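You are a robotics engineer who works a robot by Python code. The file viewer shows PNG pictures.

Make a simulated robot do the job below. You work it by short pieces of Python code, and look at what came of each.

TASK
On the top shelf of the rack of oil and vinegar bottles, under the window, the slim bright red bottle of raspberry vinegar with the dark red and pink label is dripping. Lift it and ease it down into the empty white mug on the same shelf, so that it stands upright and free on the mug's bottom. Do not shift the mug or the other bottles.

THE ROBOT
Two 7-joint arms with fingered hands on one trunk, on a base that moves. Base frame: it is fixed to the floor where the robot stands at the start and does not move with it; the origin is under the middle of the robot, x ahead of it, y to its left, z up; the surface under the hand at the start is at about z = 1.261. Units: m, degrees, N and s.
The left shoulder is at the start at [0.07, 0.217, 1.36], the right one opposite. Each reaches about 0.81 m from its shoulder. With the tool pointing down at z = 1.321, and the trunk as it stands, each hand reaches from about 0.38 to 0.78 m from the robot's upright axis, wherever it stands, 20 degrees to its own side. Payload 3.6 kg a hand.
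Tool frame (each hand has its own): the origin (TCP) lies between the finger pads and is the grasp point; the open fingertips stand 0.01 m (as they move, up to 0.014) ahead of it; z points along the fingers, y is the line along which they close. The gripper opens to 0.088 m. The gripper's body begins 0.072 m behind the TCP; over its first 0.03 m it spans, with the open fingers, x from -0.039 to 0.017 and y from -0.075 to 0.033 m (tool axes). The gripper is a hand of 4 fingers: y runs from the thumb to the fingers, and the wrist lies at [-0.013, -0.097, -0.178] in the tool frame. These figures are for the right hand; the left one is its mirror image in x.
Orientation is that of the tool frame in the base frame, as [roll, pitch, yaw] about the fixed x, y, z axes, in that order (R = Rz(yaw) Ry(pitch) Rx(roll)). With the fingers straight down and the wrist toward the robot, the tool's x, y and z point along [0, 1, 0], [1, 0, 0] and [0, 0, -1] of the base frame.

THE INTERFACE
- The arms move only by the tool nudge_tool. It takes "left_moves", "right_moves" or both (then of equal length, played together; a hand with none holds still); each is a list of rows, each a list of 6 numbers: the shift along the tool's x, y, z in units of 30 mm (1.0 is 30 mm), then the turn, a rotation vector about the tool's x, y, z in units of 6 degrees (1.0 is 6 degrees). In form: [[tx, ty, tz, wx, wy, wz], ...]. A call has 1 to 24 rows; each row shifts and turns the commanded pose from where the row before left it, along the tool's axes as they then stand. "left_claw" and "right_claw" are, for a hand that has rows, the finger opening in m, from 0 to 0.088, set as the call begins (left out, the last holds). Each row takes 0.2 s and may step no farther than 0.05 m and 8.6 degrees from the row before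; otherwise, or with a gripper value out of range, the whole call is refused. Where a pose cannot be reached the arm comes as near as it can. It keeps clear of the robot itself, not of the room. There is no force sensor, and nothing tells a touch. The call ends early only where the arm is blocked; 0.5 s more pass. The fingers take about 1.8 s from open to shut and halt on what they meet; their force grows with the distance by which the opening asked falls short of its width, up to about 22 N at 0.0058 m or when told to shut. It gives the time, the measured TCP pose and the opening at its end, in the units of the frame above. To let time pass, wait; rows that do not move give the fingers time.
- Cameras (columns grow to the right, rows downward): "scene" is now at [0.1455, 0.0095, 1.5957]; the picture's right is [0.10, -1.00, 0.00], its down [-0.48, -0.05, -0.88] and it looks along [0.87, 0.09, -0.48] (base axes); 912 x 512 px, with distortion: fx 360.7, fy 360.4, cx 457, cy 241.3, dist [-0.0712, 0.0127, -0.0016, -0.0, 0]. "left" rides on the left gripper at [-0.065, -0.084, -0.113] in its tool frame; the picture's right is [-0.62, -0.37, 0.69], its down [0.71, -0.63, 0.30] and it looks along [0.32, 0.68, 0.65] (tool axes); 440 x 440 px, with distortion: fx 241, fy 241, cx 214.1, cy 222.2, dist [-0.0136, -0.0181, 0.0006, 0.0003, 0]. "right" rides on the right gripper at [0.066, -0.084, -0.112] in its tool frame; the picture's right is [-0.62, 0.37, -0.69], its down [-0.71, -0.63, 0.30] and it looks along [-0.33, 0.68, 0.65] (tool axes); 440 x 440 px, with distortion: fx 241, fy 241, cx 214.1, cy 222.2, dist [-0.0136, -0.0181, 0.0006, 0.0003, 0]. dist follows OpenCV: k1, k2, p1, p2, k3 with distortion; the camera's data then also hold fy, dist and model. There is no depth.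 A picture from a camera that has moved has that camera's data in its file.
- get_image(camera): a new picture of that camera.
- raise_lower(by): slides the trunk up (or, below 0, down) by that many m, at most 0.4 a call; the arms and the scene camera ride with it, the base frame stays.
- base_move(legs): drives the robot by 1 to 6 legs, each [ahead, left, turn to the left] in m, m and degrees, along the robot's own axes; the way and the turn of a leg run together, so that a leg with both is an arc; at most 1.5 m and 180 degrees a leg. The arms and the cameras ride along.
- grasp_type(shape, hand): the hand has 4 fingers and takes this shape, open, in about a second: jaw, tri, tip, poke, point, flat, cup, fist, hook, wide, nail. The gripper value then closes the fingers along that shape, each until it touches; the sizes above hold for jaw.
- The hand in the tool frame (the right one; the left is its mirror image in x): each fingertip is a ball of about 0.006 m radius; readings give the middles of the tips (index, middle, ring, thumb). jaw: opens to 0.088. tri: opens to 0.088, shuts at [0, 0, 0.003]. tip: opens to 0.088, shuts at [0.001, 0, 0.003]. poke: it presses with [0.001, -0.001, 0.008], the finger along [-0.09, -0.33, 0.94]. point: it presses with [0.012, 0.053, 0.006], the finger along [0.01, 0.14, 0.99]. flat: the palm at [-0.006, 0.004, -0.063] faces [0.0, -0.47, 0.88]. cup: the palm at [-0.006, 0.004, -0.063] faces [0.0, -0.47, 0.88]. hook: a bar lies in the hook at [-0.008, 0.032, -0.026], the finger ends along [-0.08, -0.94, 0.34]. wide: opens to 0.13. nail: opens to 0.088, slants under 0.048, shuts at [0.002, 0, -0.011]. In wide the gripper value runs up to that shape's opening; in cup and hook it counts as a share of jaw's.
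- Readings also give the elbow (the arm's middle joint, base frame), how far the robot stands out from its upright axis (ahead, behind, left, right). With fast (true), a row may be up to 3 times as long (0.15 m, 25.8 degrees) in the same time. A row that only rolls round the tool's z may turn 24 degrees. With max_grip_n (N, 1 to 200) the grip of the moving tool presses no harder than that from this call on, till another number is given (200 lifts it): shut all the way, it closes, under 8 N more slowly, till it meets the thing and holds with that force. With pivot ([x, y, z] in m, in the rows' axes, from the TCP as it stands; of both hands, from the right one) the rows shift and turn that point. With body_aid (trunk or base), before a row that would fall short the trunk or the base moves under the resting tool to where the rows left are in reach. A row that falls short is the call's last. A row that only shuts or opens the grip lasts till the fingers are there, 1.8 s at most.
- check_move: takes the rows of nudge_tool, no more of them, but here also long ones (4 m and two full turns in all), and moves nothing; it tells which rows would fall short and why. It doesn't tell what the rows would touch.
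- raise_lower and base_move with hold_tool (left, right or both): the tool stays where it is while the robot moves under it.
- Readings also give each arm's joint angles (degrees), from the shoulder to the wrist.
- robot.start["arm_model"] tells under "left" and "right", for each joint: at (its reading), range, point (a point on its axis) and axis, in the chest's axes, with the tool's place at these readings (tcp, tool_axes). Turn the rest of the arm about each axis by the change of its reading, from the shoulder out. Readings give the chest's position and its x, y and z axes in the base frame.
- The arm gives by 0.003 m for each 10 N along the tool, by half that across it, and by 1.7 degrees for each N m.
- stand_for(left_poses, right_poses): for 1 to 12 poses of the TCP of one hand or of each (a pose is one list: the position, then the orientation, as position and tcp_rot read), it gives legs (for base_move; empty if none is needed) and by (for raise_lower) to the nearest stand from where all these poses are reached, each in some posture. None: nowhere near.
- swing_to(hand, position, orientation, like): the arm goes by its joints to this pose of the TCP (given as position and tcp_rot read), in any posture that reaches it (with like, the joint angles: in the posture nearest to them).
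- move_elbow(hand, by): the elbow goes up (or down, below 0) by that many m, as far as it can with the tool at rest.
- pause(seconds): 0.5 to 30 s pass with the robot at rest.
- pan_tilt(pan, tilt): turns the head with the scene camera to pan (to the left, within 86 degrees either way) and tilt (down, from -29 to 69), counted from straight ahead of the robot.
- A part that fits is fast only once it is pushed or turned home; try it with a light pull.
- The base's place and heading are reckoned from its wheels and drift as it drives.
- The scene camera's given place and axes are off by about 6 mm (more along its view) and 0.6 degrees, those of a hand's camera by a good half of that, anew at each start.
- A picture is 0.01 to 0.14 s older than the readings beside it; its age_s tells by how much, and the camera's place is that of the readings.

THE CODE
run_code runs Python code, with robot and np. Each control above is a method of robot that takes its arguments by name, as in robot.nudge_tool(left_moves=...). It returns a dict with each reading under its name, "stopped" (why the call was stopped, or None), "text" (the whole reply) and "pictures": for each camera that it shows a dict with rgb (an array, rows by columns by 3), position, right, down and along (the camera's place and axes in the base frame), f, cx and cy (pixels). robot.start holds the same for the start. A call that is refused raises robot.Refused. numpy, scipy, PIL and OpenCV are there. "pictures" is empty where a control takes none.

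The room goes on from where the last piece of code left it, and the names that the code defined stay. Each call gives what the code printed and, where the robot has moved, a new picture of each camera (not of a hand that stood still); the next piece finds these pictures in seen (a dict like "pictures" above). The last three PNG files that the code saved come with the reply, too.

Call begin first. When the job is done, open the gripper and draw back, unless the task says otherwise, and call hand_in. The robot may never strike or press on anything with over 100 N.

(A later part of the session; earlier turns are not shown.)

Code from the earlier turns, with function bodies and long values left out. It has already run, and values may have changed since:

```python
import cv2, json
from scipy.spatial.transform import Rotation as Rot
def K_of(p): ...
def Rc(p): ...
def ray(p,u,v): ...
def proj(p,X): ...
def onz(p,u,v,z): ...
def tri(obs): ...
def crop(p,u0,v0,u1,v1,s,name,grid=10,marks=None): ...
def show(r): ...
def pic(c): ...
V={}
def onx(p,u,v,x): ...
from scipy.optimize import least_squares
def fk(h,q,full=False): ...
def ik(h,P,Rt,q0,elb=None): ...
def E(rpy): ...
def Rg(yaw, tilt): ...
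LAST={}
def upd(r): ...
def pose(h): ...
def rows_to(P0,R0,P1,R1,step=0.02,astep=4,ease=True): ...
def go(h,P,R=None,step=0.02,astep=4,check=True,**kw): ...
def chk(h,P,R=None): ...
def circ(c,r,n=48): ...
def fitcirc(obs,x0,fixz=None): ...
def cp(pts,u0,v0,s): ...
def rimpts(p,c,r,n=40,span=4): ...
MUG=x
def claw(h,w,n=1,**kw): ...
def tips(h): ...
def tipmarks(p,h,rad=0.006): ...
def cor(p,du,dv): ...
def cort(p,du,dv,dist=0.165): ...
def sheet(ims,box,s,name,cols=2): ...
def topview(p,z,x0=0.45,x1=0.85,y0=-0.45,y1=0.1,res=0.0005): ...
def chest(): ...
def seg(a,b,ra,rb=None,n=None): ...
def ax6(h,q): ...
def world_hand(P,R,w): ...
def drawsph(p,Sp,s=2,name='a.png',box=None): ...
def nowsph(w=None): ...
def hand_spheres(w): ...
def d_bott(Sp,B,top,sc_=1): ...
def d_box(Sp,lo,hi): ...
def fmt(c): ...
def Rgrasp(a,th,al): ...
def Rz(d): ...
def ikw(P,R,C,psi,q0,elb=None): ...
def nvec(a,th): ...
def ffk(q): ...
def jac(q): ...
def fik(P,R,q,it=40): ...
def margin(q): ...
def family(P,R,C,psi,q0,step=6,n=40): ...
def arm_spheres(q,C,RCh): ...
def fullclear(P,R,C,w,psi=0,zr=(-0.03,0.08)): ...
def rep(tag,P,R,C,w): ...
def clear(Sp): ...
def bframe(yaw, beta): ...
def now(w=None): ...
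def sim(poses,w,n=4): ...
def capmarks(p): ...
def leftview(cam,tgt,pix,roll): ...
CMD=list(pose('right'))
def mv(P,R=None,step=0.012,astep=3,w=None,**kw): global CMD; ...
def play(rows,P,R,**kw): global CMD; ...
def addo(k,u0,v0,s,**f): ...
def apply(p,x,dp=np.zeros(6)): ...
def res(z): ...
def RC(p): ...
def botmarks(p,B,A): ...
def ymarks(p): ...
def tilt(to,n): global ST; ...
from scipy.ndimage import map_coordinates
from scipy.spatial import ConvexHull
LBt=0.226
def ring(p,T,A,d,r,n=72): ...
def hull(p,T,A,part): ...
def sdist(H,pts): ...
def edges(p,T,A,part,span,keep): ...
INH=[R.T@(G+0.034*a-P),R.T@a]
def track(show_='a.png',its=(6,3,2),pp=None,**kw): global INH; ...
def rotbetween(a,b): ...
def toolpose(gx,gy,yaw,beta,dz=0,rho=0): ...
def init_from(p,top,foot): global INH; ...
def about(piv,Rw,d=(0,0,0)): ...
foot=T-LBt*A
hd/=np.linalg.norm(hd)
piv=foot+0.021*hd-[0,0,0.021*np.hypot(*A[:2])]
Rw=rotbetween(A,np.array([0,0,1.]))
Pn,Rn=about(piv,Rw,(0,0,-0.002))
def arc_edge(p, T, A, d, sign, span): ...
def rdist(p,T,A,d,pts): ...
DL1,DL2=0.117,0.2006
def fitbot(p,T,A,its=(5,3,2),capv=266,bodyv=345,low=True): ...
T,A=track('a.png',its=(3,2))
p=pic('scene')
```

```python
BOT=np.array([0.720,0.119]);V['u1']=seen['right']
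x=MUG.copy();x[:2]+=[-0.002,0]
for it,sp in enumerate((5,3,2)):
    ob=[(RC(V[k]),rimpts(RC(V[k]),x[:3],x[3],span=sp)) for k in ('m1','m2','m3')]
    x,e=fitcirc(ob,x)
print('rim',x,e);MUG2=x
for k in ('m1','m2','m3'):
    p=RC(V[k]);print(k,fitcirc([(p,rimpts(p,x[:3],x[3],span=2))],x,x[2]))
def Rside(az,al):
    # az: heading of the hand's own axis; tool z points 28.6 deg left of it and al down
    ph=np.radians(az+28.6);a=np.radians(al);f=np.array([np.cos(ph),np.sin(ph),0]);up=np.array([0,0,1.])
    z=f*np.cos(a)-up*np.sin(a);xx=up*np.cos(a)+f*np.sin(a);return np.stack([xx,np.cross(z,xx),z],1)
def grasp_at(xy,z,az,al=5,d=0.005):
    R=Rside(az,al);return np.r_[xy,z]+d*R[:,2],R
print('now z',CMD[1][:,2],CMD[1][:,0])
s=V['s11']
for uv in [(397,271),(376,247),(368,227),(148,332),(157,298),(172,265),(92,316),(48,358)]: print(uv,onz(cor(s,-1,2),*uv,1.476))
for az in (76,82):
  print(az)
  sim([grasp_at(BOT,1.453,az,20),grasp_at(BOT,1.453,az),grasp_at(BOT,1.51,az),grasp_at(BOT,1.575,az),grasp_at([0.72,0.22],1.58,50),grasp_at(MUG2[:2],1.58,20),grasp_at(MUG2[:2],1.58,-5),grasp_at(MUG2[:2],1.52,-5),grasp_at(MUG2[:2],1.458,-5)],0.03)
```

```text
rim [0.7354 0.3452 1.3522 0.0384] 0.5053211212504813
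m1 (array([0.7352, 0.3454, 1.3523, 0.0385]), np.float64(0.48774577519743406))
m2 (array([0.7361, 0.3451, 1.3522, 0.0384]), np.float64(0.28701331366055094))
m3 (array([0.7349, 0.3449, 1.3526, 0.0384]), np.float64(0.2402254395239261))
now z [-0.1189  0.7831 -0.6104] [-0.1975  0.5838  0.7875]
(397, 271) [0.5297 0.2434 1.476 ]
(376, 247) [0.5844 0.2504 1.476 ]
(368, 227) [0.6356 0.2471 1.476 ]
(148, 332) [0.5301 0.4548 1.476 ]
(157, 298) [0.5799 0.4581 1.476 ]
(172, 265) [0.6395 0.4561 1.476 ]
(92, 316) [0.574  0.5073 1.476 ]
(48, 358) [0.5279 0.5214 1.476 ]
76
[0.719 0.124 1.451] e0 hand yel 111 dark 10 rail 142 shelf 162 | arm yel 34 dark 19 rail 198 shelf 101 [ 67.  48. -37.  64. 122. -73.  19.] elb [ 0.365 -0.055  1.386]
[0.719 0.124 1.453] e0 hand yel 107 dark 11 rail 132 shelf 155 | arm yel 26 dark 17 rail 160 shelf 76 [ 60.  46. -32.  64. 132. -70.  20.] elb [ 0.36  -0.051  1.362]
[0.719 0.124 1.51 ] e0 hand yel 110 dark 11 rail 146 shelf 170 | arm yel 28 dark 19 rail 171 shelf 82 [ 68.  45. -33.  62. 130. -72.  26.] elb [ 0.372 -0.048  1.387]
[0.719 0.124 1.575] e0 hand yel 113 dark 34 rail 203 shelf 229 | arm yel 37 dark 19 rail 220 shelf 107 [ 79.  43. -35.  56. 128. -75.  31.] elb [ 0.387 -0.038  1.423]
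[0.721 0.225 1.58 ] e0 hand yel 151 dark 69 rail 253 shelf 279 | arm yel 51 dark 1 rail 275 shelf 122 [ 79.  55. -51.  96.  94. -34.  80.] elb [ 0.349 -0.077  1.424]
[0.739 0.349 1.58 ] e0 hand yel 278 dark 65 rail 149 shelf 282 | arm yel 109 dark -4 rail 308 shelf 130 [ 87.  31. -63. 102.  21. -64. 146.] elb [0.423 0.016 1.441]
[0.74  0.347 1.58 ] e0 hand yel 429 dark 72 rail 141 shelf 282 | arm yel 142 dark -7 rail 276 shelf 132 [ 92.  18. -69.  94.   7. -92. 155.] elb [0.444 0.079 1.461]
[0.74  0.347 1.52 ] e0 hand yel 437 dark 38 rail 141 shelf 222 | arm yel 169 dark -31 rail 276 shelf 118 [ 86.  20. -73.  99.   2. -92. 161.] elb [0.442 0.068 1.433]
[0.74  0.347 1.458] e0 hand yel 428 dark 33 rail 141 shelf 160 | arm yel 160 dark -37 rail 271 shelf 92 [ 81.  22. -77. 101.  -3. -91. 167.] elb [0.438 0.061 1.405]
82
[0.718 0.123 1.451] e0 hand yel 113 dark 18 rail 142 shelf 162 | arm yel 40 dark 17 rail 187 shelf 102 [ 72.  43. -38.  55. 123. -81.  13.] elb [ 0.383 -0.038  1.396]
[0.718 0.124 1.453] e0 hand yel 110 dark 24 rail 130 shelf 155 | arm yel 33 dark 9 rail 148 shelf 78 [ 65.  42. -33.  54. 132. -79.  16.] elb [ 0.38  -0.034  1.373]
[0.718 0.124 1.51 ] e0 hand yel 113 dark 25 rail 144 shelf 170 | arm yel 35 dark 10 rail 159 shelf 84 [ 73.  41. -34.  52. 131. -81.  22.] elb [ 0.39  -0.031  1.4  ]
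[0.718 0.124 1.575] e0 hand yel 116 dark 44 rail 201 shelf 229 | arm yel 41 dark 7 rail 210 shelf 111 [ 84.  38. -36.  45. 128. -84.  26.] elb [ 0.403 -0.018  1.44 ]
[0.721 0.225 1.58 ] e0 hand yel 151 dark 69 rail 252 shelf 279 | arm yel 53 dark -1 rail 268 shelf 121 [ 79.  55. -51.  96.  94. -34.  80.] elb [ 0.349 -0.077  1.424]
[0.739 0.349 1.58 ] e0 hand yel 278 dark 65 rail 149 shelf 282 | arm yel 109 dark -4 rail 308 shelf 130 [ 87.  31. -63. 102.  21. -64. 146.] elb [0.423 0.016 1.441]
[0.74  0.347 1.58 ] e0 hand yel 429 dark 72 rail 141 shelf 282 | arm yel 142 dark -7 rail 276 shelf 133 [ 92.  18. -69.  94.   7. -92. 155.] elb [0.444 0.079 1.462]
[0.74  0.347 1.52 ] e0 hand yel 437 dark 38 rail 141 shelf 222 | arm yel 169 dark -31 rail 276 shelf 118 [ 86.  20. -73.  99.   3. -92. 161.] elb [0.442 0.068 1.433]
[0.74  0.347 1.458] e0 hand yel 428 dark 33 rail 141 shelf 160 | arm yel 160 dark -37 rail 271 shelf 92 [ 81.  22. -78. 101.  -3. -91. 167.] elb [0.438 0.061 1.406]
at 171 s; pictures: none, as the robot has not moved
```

```python
BB=np.array([[0.528,0.245],[0.583,0.251],[0.635,0.249]]);LB=np.array([[x,y] for x in (0.529,0.58,0.639) for y in (0.456,0.513,0.575)])
def sim2(steps,w,q=None,P0R0=None,n=4):
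    C,RCh=chest();C=C.copy();q=np.array(LAST['right_joint angles']) if q is None else q;P0,R0=pose('right') if P0R0 is None else P0R0
    for st in steps:
        P1,R1=st[0],st[1];dC=np.array(st[2]) if len(st)>2 else np.zeros(3);C0=C.copy()
        wv=Rot.from_matrix(R0.T@R1).as_rotvec();hs=[];as_=[];es=0
        for t in np.linspace(0,1,n+1)[1:]:
            P=P0+(P1-P0)*t;R=R0@Rot.from_rotvec(wv*t).as_matrix();C=C0+dC*t
            q,e=fik(RCh.T@(P-C),RCh.T@R,q);es=max(es,e);hs.append(clear(world_hand(P,R,w)));as_.append(clear(arm_spheres(q,C,RCh)))
        print(P1.round(3),'C',C[:2].round(2),'e%.0f'%(es*1e3),'hand %.0f arm y%.0f d%.0f s%.0f'%(1e3*min(min(c['dark'],c['yel']) for c in hs),1e3*min(c['yel'] for c in as_),1e3*min(c['dark'] for c in as_),1e3*min(c['shelf'] for c in as_)),q.round(0),'elb',(RCh@ffk(q)[2][3]+C).round(3));P0,R0=P1,R1
M=[0.733,0.345]
for dC in ((0,0.1,0),(-0.06,0.06,0),(-0.06,0.12,0),(-0.1,0.1,0)):
  print(dC)
  sim2([grasp_at(BOT,1.453,79),grasp_at(BOT,1.59,79),grasp_at(BOT,1.61,55),grasp_at(BOT,1.61,25),grasp_at(BOT,1.60,0),grasp_at([0.72,0.345],1.60,0)+((0,0.226,0),),grasp_at(M,1.59,-4)+(dC,),grasp_at(M,1.52,-4),grasp_at(M,1.458,-4)],0.025)
```

```text
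(0, 0.1, 0)
[0.718 0.124 1.453] C [0.1  0.36] e0 hand 12 arm y28 d14 s76 [ 63.  44. -33.  59. 132. -75.  18.] elb [ 0.37  -0.043  1.367]
[0.718 0.124 1.59 ] C [0.1  0.36] e0 hand 20 arm y34 d13 s92 [ 84.  39. -36.  49. 128. -80.  30.] elb [ 0.398 -0.025  1.441]
[0.721 0.124 1.61 ] C [0.1  0.36] e0 hand 92 arm y42 d25 s134 [ 77.  56. -39.  80. 115. -51.  54.] elb [ 0.344 -0.081  1.424]
[0.723 0.123 1.61 ] C [0.1  0.36] e0 hand 99 arm y66 d52 s164 [ 84.  67. -53. 104.  62. -40. 116.] elb [ 0.303 -0.108  1.445]
[0.724 0.121 1.6  ] C [0.1  0.36] e0 hand 90 arm y113 d51 s174 [ 86.  60. -56. 112.  28. -68. 144.] elb [ 0.332 -0.09   1.445]
[0.724 0.347 1.6  ] C [0.1  0.58] e0 hand 86 arm y161 d46 s174 [ 86.  60. -56. 112.  28. -68. 144.] elb [0.332 0.136 1.445]
[0.738 0.347 1.59 ] C [0.1  0.68] e0 hand 90 arm y301 d47 s180 [ 82.  70. -55. 107.  31. -57. 141.] elb [0.29  0.212 1.442]
[0.738 0.347 1.52 ] C [0.1  0.68] e0 hand 39 arm y366 d36 s184 [ 74.  75. -58. 112.  21. -52. 152.] elb [0.268 0.203 1.429]
[0.738 0.347 1.458] C [0.1  0.68] e0 hand 34 arm y368 d34 s149 [ 67.  77. -61. 114.  10. -49. 163.] elb [0.257 0.2   1.42 ]
(-0.06, 0.06, 0)
[0.718 0.124 1.453] C [0.1  0.36] e0 hand 12 arm y28 d14 s76 [ 63.  44. -33.  59. 132. -75.  18.] elb [ 0.37  -0.043  1.367]
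[0.718 0.124 1.59 ] C [0.1  0.36] e0 hand 20 arm y34 d13 s92 [ 84.  39. -36.  49. 128. -80.  30.] elb [ 0.398 -0.025  1.441]
[0.721 0.124 1.61 ] C [0.1  0.36] e0 hand 92 arm y42 d25 s134 [ 77.  56. -39.  80. 115. -51.  54.] elb [ 0.344 -0.081  1.424]
[0.723 0.123 1.61 ] C [0.1  0.36] e0 hand 99 arm y66 d52 s164 [ 84.  67. -53. 104.  62. -40. 116.] elb [ 0.303 -0.108  1.445]
[0.724 0.121 1.6  ] C [0.1  0.36] e0 hand 90 arm y113 d51 s174 [ 86.  60. -56. 112.  28. -68. 144.] elb [ 0.332 -0.09   1.445]
[0.724 0.347 1.6  ] C [0.1  0.58] e0 hand 86 arm y161 d46 s174 [ 86.  60. -56. 112.  28. -68. 144.] elb [0.332 0.136 1.445]
[0.738 0.347 1.59 ] C [0.04 0.64] e0 hand 90 arm y301 d47 s180 [ 85.  55. -58.  94.  24. -58. 140.] elb [0.291 0.21  1.442]
[0.738 0.347 1.52 ] C [0.04 0.64] e0 hand 39 arm y360 d34 s175 [ 77.  59. -60.  99.  16. -54. 150.] elb [0.275 0.199 1.418]
[0.738 0.347 1.458] C [0.04 0.64] e0 hand 34 arm y360 d32 s139 [ 70.  61. -62. 101.   7. -51. 159.] elb [0.264 0.195 1.399]
(-0.06, 0.12, 0)
[0.718 0.124 1.453] C [0.1  0.36] e0 hand 12 arm y28 d14 s76 [ 63.  44. -33.  59. 132. -75.  18.] elb [ 0.37  -0.043  1.367]
[0.718 0.124 1.59 ] C [0.1  0.36] e0 hand 20 arm y34 d13 s92 [ 84.  39. -36.  49. 128. -80.  30.] elb [ 0.398 -0.025  1.441]
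[0.721 0.124 1.61 ] C [0.1  0.36] e0 hand 92 arm y42 d25 s134 [ 77.  56. -39.  80. 115. -51.  54.] elb [ 0.344 -0.081  1.424]
[0.723 0.123 1.61 ] C [0.1  0.36] e0 hand 99 arm y66 d52 s164 [ 84.  67. -53. 104.  62. -40. 116.] elb [ 0.303 -0.108  1.445]
[0.724 0.121 1.6  ] C [0.1  0.36] e0 hand 90 arm y113 d51 s174 [ 86.  60. -56. 112.  28. -68. 144.] elb [ 0.332 -0.09   1.445]
[0.724 0.347 1.6  ] C [0.1  0.58] e0 hand 86 arm y161 d46 s174 [ 86.  60. -56. 112.  28. -68. 144.] elb [0.332 0.136 1.445]
[0.738 0.347 1.59 ] C [0.04 0.7 ] e0 hand 90 arm y313 d50 s185 [ 84.  61. -57.  90.  30. -50. 135.] elb [0.269 0.254 1.442]
[0.738 0.347 1.52 ] C [0.04 0.7 ] e0 hand 39 arm y401 d37 s182 [ 75.  65. -58.  96.  21. -46. 146.] elb [0.251 0.244 1.421]
[0.738 0.347 1.458] C [0.04 0.7 ] e0 hand 34 arm y398 d34 s144 [ 68.  67. -59.  97.  11. -42. 156.] elb [0.24  0.24  1.404]
(-0.1, 0.1, 0)
[0.718 0.124 1.453] C [0.1  0.36] e0 hand 12 arm y28 d14 s76 [ 63.  44. -33.  59. 132. -75.  18.] elb [ 0.37  -0.043  1.367]
[0.718 0.124 1.59 ] C [0.1  0.36] e0 hand 20 arm y34 d13 s92 [ 84.  39. -36.  49. 128. -80.  30.] elb [ 0.398 -0.025  1.441]
[0.721 0.124 1.61 ] C [0.1  0.36] e0 hand 92 arm y42 d25 s134 [ 77.  56. -39.  80. 115. -51.  54.] elb [ 0.344 -0.081  1.424]
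[0.723 0.123 1.61 ] C [0.1  0.36] e0 hand 99 arm y66 d52 s164 [ 84.  67. -53. 104.  62. -40. 116.] elb [ 0.303 -0.108  1.445]
[0.724 0.121 1.6  ] C [0.1  0.36] e0 hand 90 arm y113 d51 s174 [ 86.  60. -56. 112.  28. -68. 144.] elb [ 0.332 -0.09   1.445]
[0.724 0.347 1.6  ] C [0.1  0.58] e0 hand 86 arm y161 d46 s174 [ 86.  60. -56. 112.  28. -68. 144.] elb [0.332 0.136 1.445]
[0.738 0.347 1.59 ] C [0.   0.68] e0 hand 90 arm y315 d50 s186 [ 87.  52. -59.  80.  27. -49. 134.] elb [0.264 0.262 1.445]
[0.738 0.347 1.52 ] C [0.   0.68] e0 hand 39 arm y406 d37 s181 [ 78.  55. -60.  86.  18. -45. 144.] elb [0.249 0.25  1.418]
[0.738 0.347 1.458] C [0.   0.68] e0 hand 34 arm y402 d33 s140 [ 70.  57. -60.  88.   9. -42. 153.] elb [0.239 0.246 1.396]
at 171 s; pictures: none, as the robot has not moved
```

```python
def d_red(Sp,xy):
    z=np.arange(1.2625,1.489,0.003);pr=np.interp(z-1.2625,[0,0.125,0.146,0.161,0.176,0.2,0.202,0.23],[.024,.024,.021,.016,.011,.0097,.0125,.0125])
    rho=np.linalg.norm(Sp[:,:2]-xy,axis=1);return (np.hypot(np.maximum(rho[:,None]-pr[None],0),Sp[:,2:3]-z[None]).min(1)-Sp[:,3]).min()
Pa,Ra=grasp_at(BOT,1.454,80,20,0.003);Pb,Rb=grasp_at(BOT,1.454,80,7,0.005)
print([round(d_red(world_hand(P,R,0.046),BOT)*1e3) for P,R in (CMD,(Pa,Ra),(Pb,Rb))]);sim([(Pa,Ra),(Pb,Rb)],0.046)
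claw('right',0.046,3)
mv(Pa,Ra,step=0.004,astep=2)
def setINH(T,A):
    global INH
    P,R=pose('right');INH=[R.T@(np.array(T)-P),R.T@np.array(A,float)]
setINH([*BOT,1.4885],[0,0,1]);track('a.png')
```

```text
[5, 9, 8]
[0.719 0.122 1.453] e0 hand yel 111 dark 17 rail 141 shelf 164 | arm yel 37 dark 19 rail 192 shelf 102 [ 71.  44. -38.  58. 123. -79.  15.] elb [ 0.378 -0.043  1.393]
[0.718 0.124 1.453] e0 hand yel 110 dark 20 rail 134 shelf 160 | arm yel 30 dark 14 rail 157 shelf 81 [ 65.  43. -33.  57. 131. -77.  17.] elb [ 0.374 -0.041  1.372]
right width 0.0458 [[0.0048, 0.0287, 0.0024], [-0.0088, 0.0295, 0.0037], [-0.0226, 0.0289, 0.0003], [-0.0003, -0.0298, 0.003]] [0.7225, 0.1209, 1.4539] None
t 174.9 at [0.718  0.1216 1.4536] d [-1.1 -0.1  0.6 -0.2  0.   0.1] w 0.0458 elbow [0.3768, -0.043, 1.3932]
   hand yel 111 dark 20 rail 142 shelf 165 | arm yel 38 dark 20 rail 192 shelf 101 [70.4, 44.1, -36.8, 57.4, 122.1, -79.6, 15.1]
   in hand top [ 29.3   1.6 -16.7] axis [ 0.936  0.008 -0.351] | world top [0.7214 0.1169 1.4868] foot [0.7189 0.1175 1.2609] low 1.2606 elev 89.4 A [ 0.011 -0.003  1.   ] res 0.31
at 175 s; pictures: scene, right, a.png
```

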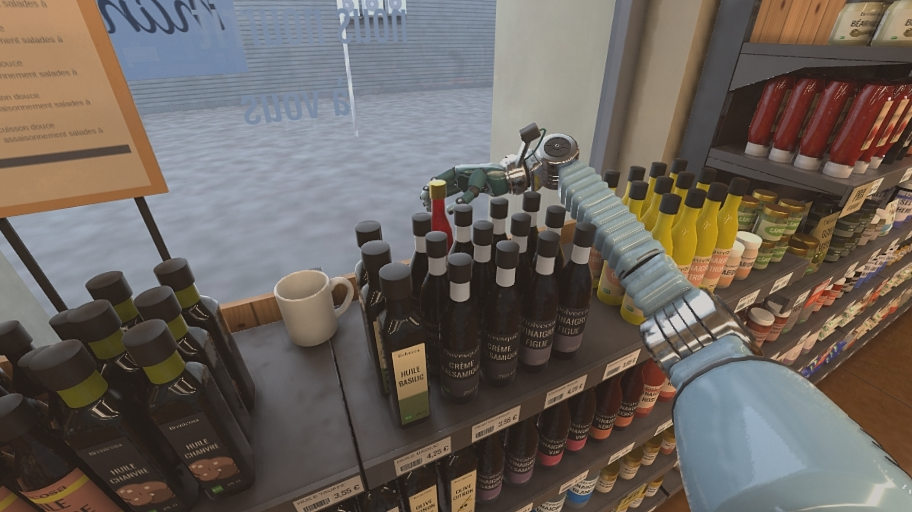

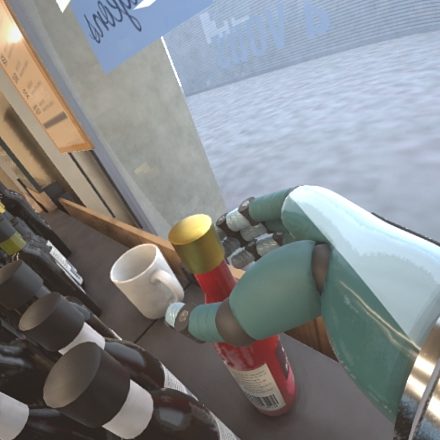

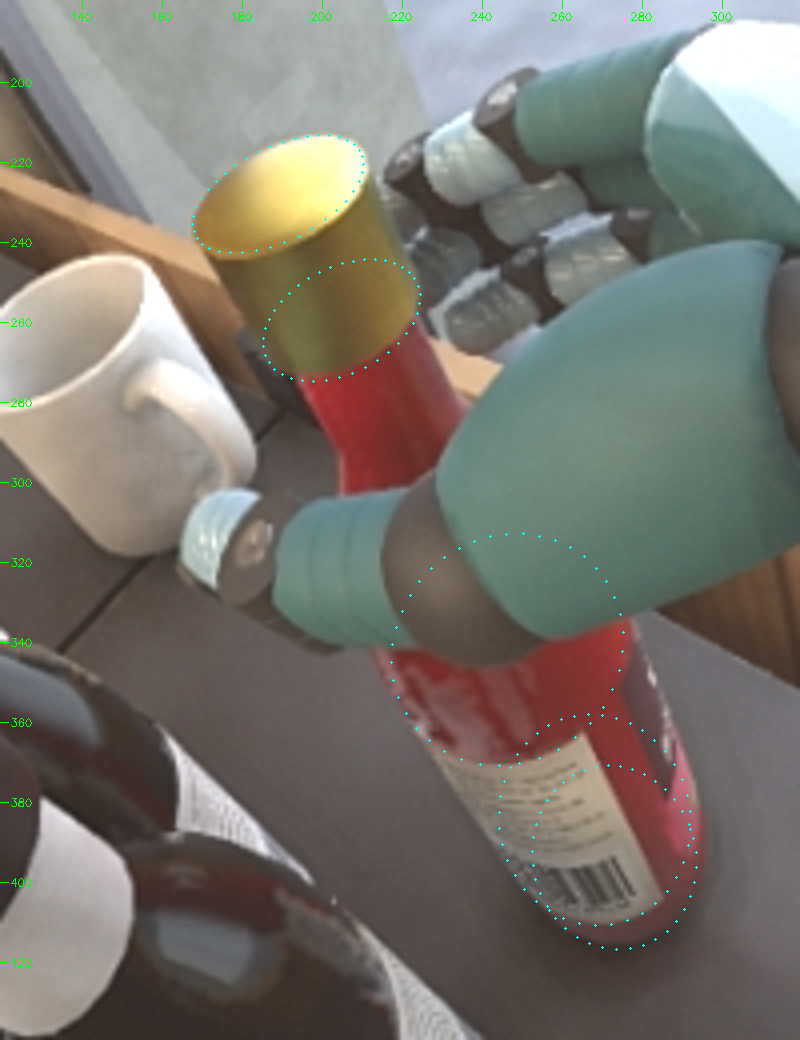

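```python
BOT=np.array([0.7203,0.118])
Pb,Rb=grasp_at(BOT,1.456,80,7,0.005);mv(Pb+[0.0005,0,0],Rb,step=0.004,astep=2)
setINH([*BOT,1.488],[0,0,1]);T,A=track('a.png')
```

```text
t 177.3 at [0.7184 0.1223 1.4561] d [-0.8 -0.4  0.7 -0.2  0.   0.3] w 0.0458 elbow [0.3766, -0.0376, 1.3749]
   hand yel 109 dark 22 rail 137 shelf 163 | arm yel 31 dark 13 rail 159 shelf 81 [65.0, 42.5, -32.1, 56.3, 129.4, -77.9, 17.6]
   in hand top [29.6  1.5 -8.3] axis [ 0.991  0.009 -0.131] | world top [0.7213 0.1185 1.4865] foot [0.7186 0.1189 1.2606] low 1.2603 elev 89.3 A [ 0.012 -0.002  1.   ] res 0.31
at 177 s; pictures: scene, right, a.png
```

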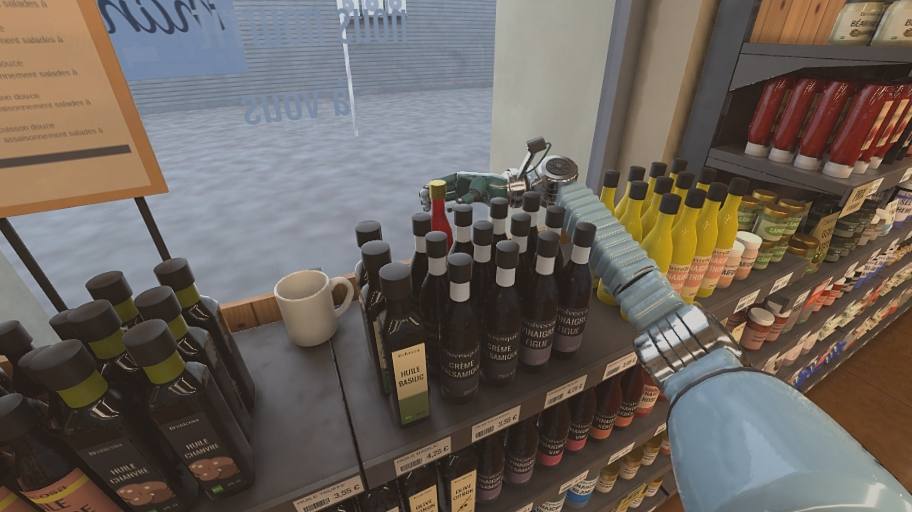

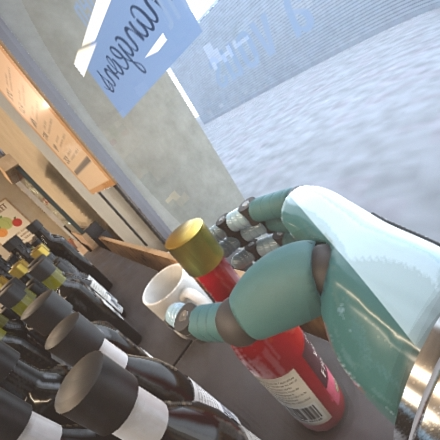

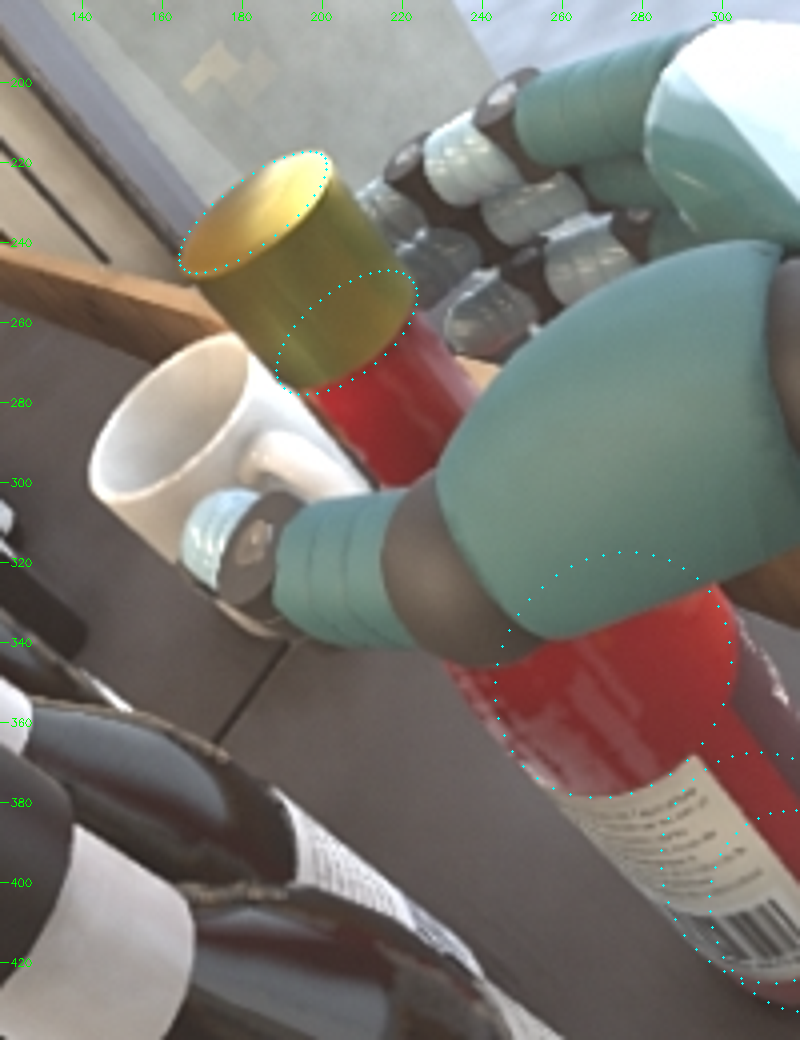

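```python
def track(show_='a.png',its=(5,3,2),pp=None,box=(140,200,380,440),**kw):
    global INH,LP
    LP=p=RC(pic('right') if pp is None else pp);P,R=pose('right');T,A,e=fitbot(p,P+R@INH[0],R@INH[1],its=its,**kw);INH=[R.T@(T-P),R.T@A]
    Bc=T-LBt*A
    if show_: crop(p,*box,4,show_,grid=20,marks=np.vstack([ring(p,T,A,d,r,40) for d,r in [(0,.0125),(.0245,.0125),(.117,.0238),(.2006,.0238),(LBt,.0215)]]))
    print('   in hand top',(INH[0]*1000).round(1),'axis',INH[1].round(3),'| world top',T,'foot',Bc,'tilt %.1f'%np.degrees(np.arccos(A[2])),'A',A.round(3),'res %.2f'%e);return T,A
mv(CMD[0]+[0.001,0.0005,-0.0015],step=0.003);setINH(T,A)
claw('right',0.032,2);claw('right',0.026,2);track(None)
claw('right',0.022,2);track(None)
claw('right',0.015,4,max_grip_n=10);track(None)
upd(robot.pause(seconds=2));T,A=track('a.png');print(LAST['right_grip_width'],LAST['right_fingertips'])
```

```text
t 177.7 at [0.7182 0.1243 1.4549] d [-2.   1.1  1.  -0.2  0.   0.3] w 0.0458 elbow [0.3777, -0.0359, 1.3752]
   hand yel 111 dark 21 rail 136 shelf 162 | arm yel 32 dark 11 rail 157 shelf 80 [64.9, 42.3, -32.1, 56.3, 129.4, -77.8, 17.5]
right width 0.0314 [[0.0051, 0.021, 0.0023], [-0.0087, 0.0217, 0.0037], [-0.0233, 0.0231, 0.001], [-0.0001, -0.0222, 0.0026]] [0.7182, 0.1242, 1.4549] None
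right width 0.0263 [[0.0054, 0.0188, 0.0028], [-0.0091, 0.019, 0.0033], [-0.0229, 0.0198, 0.0003], [0.0002, -0.0203, 0.0025]] [0.7184, 0.1242, 1.4548] None
   in hand top [ 31.1   0.7 -10.9] axis [ 0.991  0.01  -0.133] | world top [0.7213 0.1179 1.4871] foot [0.7184 0.1188 1.2611] tilt 0.8 A [ 0.013 -0.004  1.   ] res 0.37
right width 0.0207 [[0.0051, 0.0149, 0.0039], [-0.0088, 0.0168, 0.0029], [-0.0228, 0.0179, -0.0003], [-0.0007, -0.0154, 0.0015]] [0.7189, 0.1236, 1.455] None
   in hand top [ 31.1  -0.9 -11.3] axis [ 0.991  0.003 -0.137] | world top [0.7205 0.1164 1.4873] foot [0.7186 0.1187 1.2613] tilt 0.7 A [ 0.008 -0.01   1.   ] res 0.37
right width 0.0189 [[0.005, 0.0126, 0.0033], [-0.0092, 0.0155, 0.0028], [-0.0228, 0.0179, -0.0003], [-0.0006, -0.0137, 0.0021]] [0.7197, 0.1246, 1.4549] None
   in hand top [ 29.   -2.2 -14.2] axis [ 0.989  0.006 -0.144] | world top [0.7211 0.114  1.4855] foot [0.7181 0.1176 1.2595] tilt 1.2 A [ 0.013 -0.016  1.   ] res 0.34
   in hand top [ 29.   -2.2 -14.3] axis [ 0.989  0.006 -0.144] | world top [0.7211 0.114  1.4854] foot [0.7181 0.1176 1.2595] tilt 1.2 A [ 0.013 -0.016  1.   ] res 0.31
0.0189 [[0.005, 0.0126, 0.0033], [-0.0092, 0.0155, 0.0028], [-0.0228, 0.0179, -0.0003], [-0.0006, -0.0137, 0.0021]]
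at 186 s; pictures: scene, right, a.png
```

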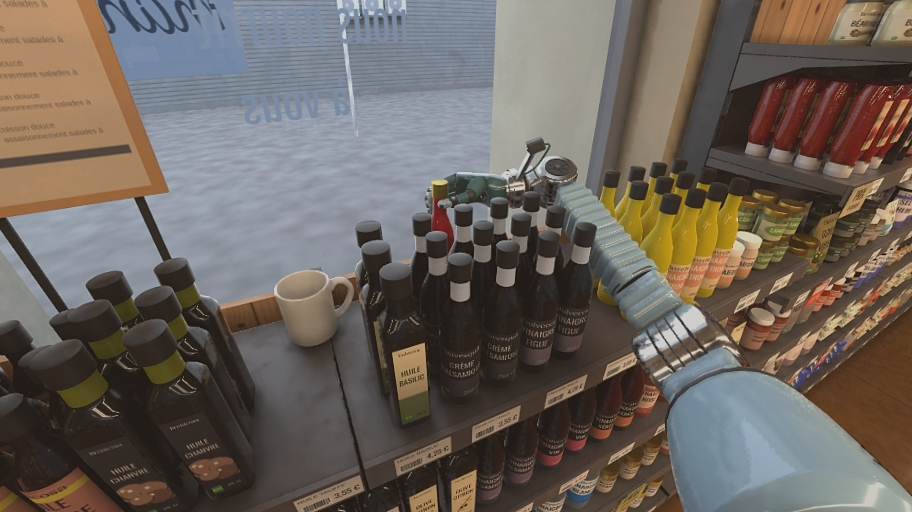

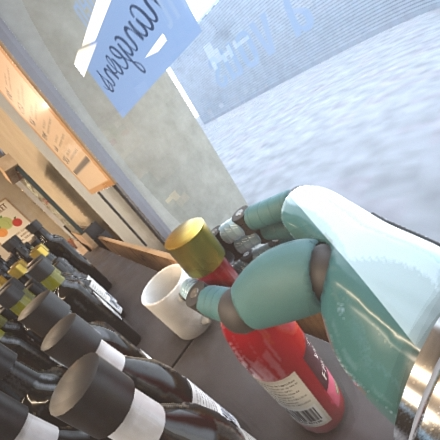

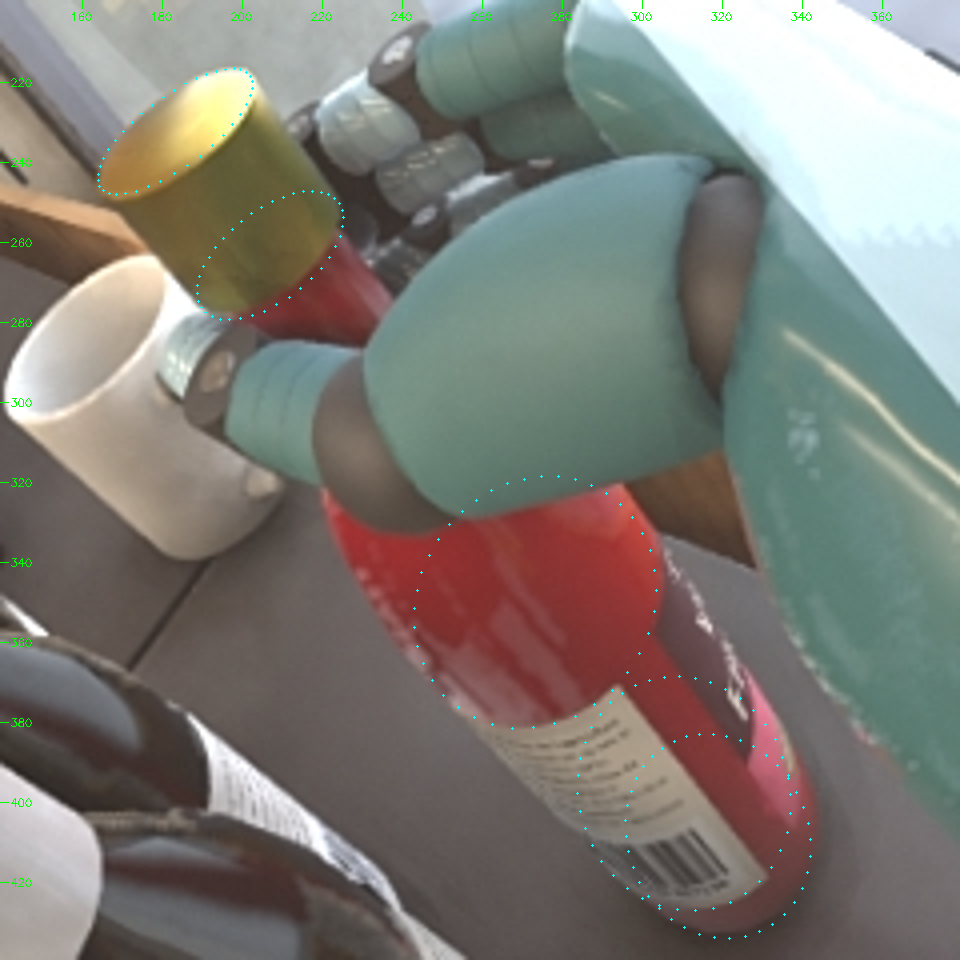

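```python
ZSTAND=CMD[0][2]
mv(CMD[0]+[0,0,0.006],step=0.002);track(None);ims=[LP['rgb']];print(LAST['right_fingertips'])
for i in range(4):
    upd(robot.pause(seconds=2));print(LAST['time_s'],LAST['right_grip_width'],LAST['right_fingertips']);T,A=track(None,its=(3,2));ims.append(LP['rgb'])
    if LAST['right_grip_width']<0.0165: mv(CMD[0]-[0,0,0.005]);break
sheet([ims[0],ims[-1]],(140,200,380,440),3,'a.png')
```

```text
t 187.4 at [0.7196 0.1233 1.4595] d [-0.6  0.1 -0.4 -0.1  0.   0.3] w 0.0139 elbow [0.3795, -0.0351, 1.3752]
   hand yel 111 dark 22 rail 140 shelf 166 | arm yel 33 dark 11 rail 160 shelf 82 [65.8, 42.0, -32.1, 55.6, 129.1, -78.2, 17.8]
   in hand top [ 27.9  -3.8 -15.1] axis [ 0.99  -0.011 -0.14 ] | world top [0.7198 0.1111 1.489 ] foot [0.7207 0.1154 1.2631] tilt 1.1 A [-0.004 -0.019  1.   ] res 0.46
[[0.004, 0.009, 0.0025], [-0.0095, 0.011, 0.0018], [-0.0232, 0.016, -0.0011], [0.0006, -0.0062, -0.0009]]
189.4 0.0112 [[0.0045, 0.0108, 0.0032], [-0.0084, 0.0121, 0.0044], [-0.0234, 0.0155, 0.0002], [-0.0004, -0.0128, 0.003]]
   in hand top [ 27.1  -3.5 -15.6] axis [ 0.99  -0.009 -0.144] | world top [0.72   0.1119 1.4881] foot [0.7201 0.1164 1.2621] tilt 1.1 A [-0.001 -0.02   1.   ] res 0.41
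t 189.9 at [0.7202 0.1235 1.4536] d [-0.   0.3 -1.3 -0.2  0.   0.3] w 0.011 elbow [0.3777, -0.034, 1.3739]
   hand yel 110 dark 23 rail 134 shelf 161 | arm yel 34 dark 10 rail 157 shelf 80 [65.2, 41.9, -32.0, 55.7, 129.1, -78.0, 17.3]
at 190 s; pictures: scene, right, a.png
```

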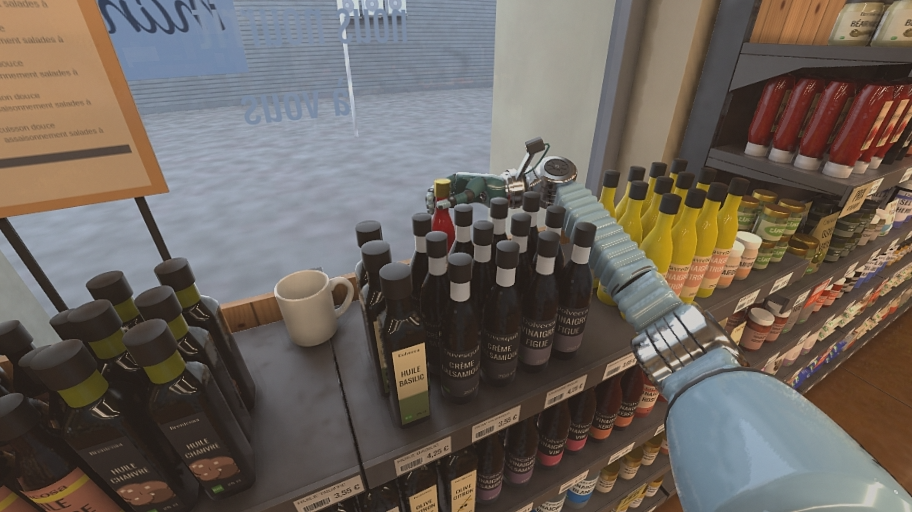

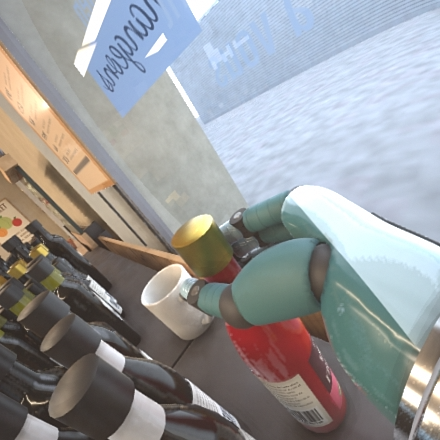

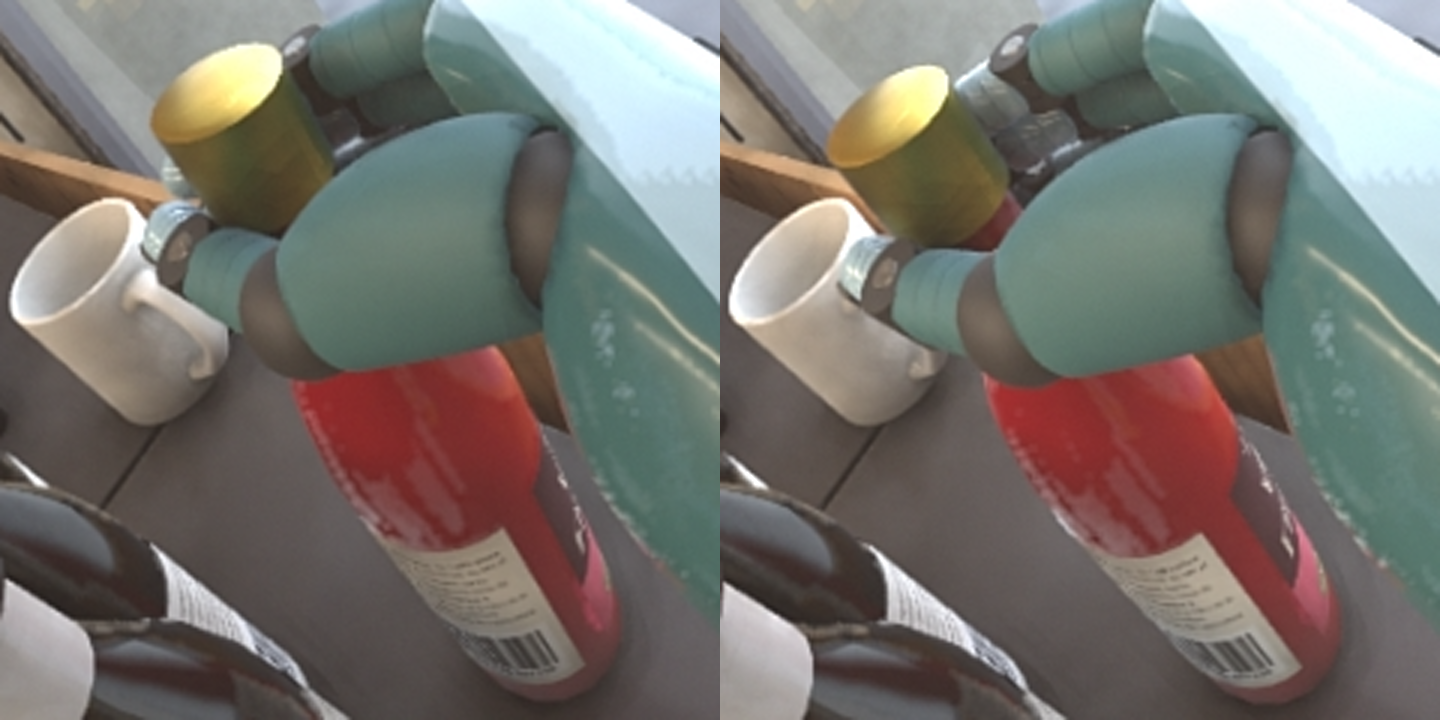

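```python
claw('right',0.026,3);claw('right',0.046,3);upd(robot.pause(seconds=1))
setINH([*BOT,1.4875],[0,0,1]);track(None,its=(6,3,2));T,A=track('a.png')
```

```text
right width 0.0252 [[0.0062, 0.0189, 0.0031], [-0.0088, 0.0191, 0.003], [-0.0232, 0.0191, 0.0003], [-0.0007, -0.0191, 0.0033]] [0.7206, 0.1231, 1.4532] None
right width 0.0452 [[0.0049, 0.0293, 0.0035], [-0.0091, 0.0295, 0.003], [-0.0234, 0.0291, 0.0002], [-0.0005, -0.0306, 0.003]] [0.7205, 0.1231, 1.4532] None
   in hand top [ 32.3   0.7 -10.5] axis [ 0.991  0.009 -0.131] | world top [0.7233 0.1172 1.4866] foot [0.7205 0.1176 1.2606] tilt 0.7 A [ 0.012 -0.002  1.   ] res 0.31
   in hand top [ 32.3   0.8 -10.5] axis [ 0.991  0.01  -0.131] | world top [0.7233 0.1173 1.4866] foot [0.7205 0.1177 1.2606] tilt 0.7 A [ 0.013 -0.002  1.   ] res 0.28
at 194 s; pictures: scene, right, a.png
```

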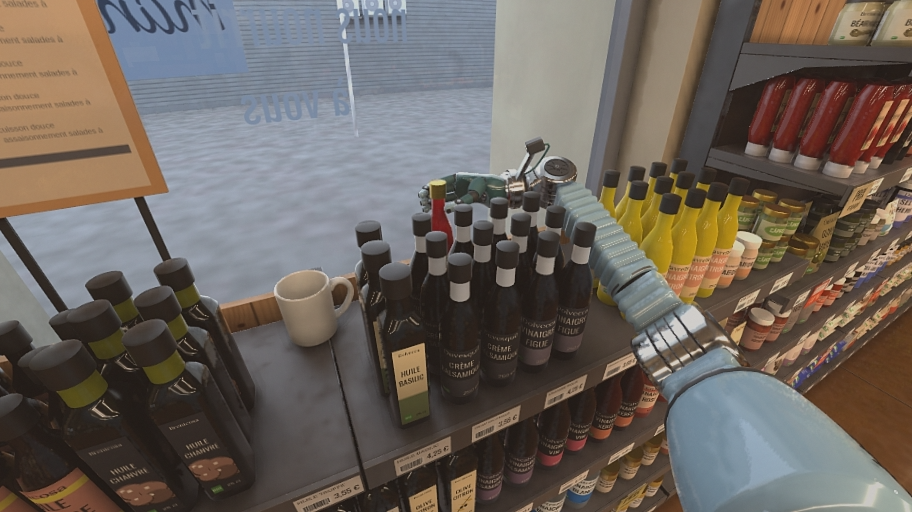

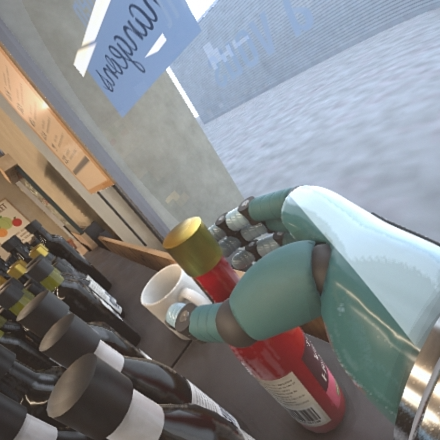

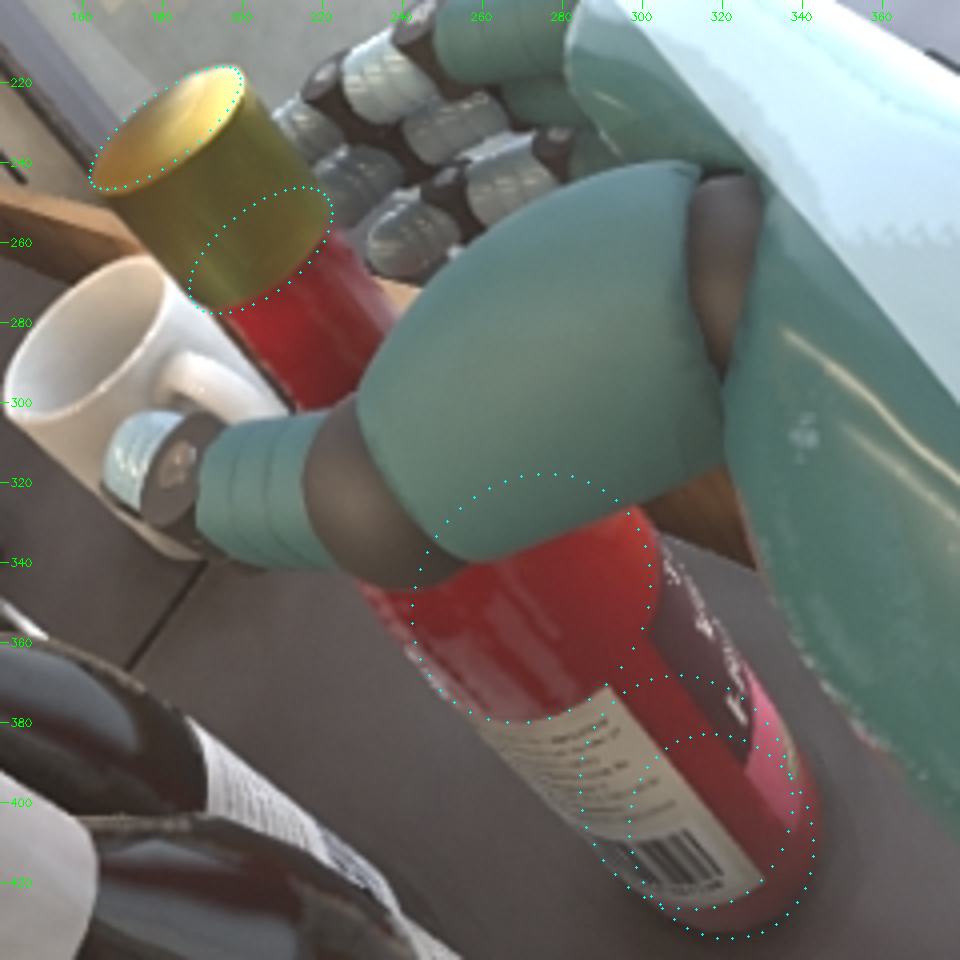

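```python
BOT=(T[:2]+(T-LBt*A)[:2])/2*0+ (T-0.035*A)[:2];print(BOT)
Pb,Rb=grasp_at(BOT,1.452,80,7,-0.002)
sim([(CMD[0]+[0,0,0.085],CMD[1]),(Pb+[0,0,0.085],Rb),(Pb,Rb)],0.046)
mv(CMD[0]+[0,0,0.085],step=0.012)
upd(robot.grasp_type(shape='tri',hand='right'));claw('right',0.046,3)
mv(Pb+[0,0,0.085],Rb,step=0.004)
mv(Pb+[0,0,0.03],Rb,step=0.01)
setINH([*BOT,1.4875],[0,0,1]);T,A=track('a.png',capv=440,bodyv=360,low=True)
```

```text
[0.7229 0.1173]
[0.72  0.123 1.54 ] e0 hand yel 113 dark 23 rail 154 shelf 182 | arm yel 36 dark 13 rail 174 shelf 89 [ 77.  40. -34.  51. 127. -81.  25.] elb [ 0.394 -0.029  1.416]
[0.724 0.115 1.537] e0 hand yel 113 dark 56 rail 215 shelf 244 | arm yel 39 dark 14 rail 227 shelf 117 [ 78.  40. -34.  48. 127. -82.  24.] elb [ 0.396 -0.026  1.42 ]
[0.724 0.115 1.452] e0 hand yel 104 dark 28 rail 132 shelf 159 | arm yel 30 dark 13 rail 154 shelf 81 [ 66.  42. -32.  53. 129. -79.  16.] elb [ 0.38  -0.035  1.375]
t 196.3 at [0.7197 0.1243 1.5388] d [-0.5  1.1 -1.1 -0.3  0.1  0.3] w 0.0452 elbow [0.3942, -0.0282, 1.4172]
   hand yel 120 dark 55 rail 217 shelf 246 | arm yel 44 dark 12 rail 230 shelf 118 [76.9, 40.0, -33.5, 51.1, 126.5, -81.1, 24.9]
right width 0.0462 [[0.0067, 0.0292, 0.0035], [-0.0073, 0.0297, 0.0032], [-0.0209, -0.0063, -0.0465], [-0.0003, -0.0297, 0.003]] [0.7197, 0.1232, 1.5392] None
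t 200.3 at [0.7226 0.1155 1.5374] d [-0.9  0.1  0.2 -0.3  0.1  0.3] w 0.0464 elbow [0.3985, -0.0242, 1.4212]
   hand yel 113 dark 57 rail 215 shelf 245 | arm yel 40 dark 13 rail 227 shelf 121 [78.2, 39.2, -33.5, 47.6, 126.2, -82.9, 23.3]
t 202.6 at [0.7229 0.1137 1.4814] d [-0.6 -1.7 -0.8 -0.   0.1  0.2] w 0.0464 elbow [0.385, -0.031, 1.3919]
   hand yel 105 dark 29 rail 160 shelf 188 | arm yel 29 dark 18 rail 178 shelf 98 [70.3, 41.7, -34.0, 51.7, 129.6, -80.1, 18.3]
   in hand top [6.3 0.9 2.1] axis [ 0.992  0.005 -0.124] | world top [0.7228 0.1167 1.4874] foot [0.7211 0.1167 1.2614] tilt 0.4 A [ 0.007 -0.     1.   ] res 0.30
at 203 s; pictures: scene, right, a.png
```

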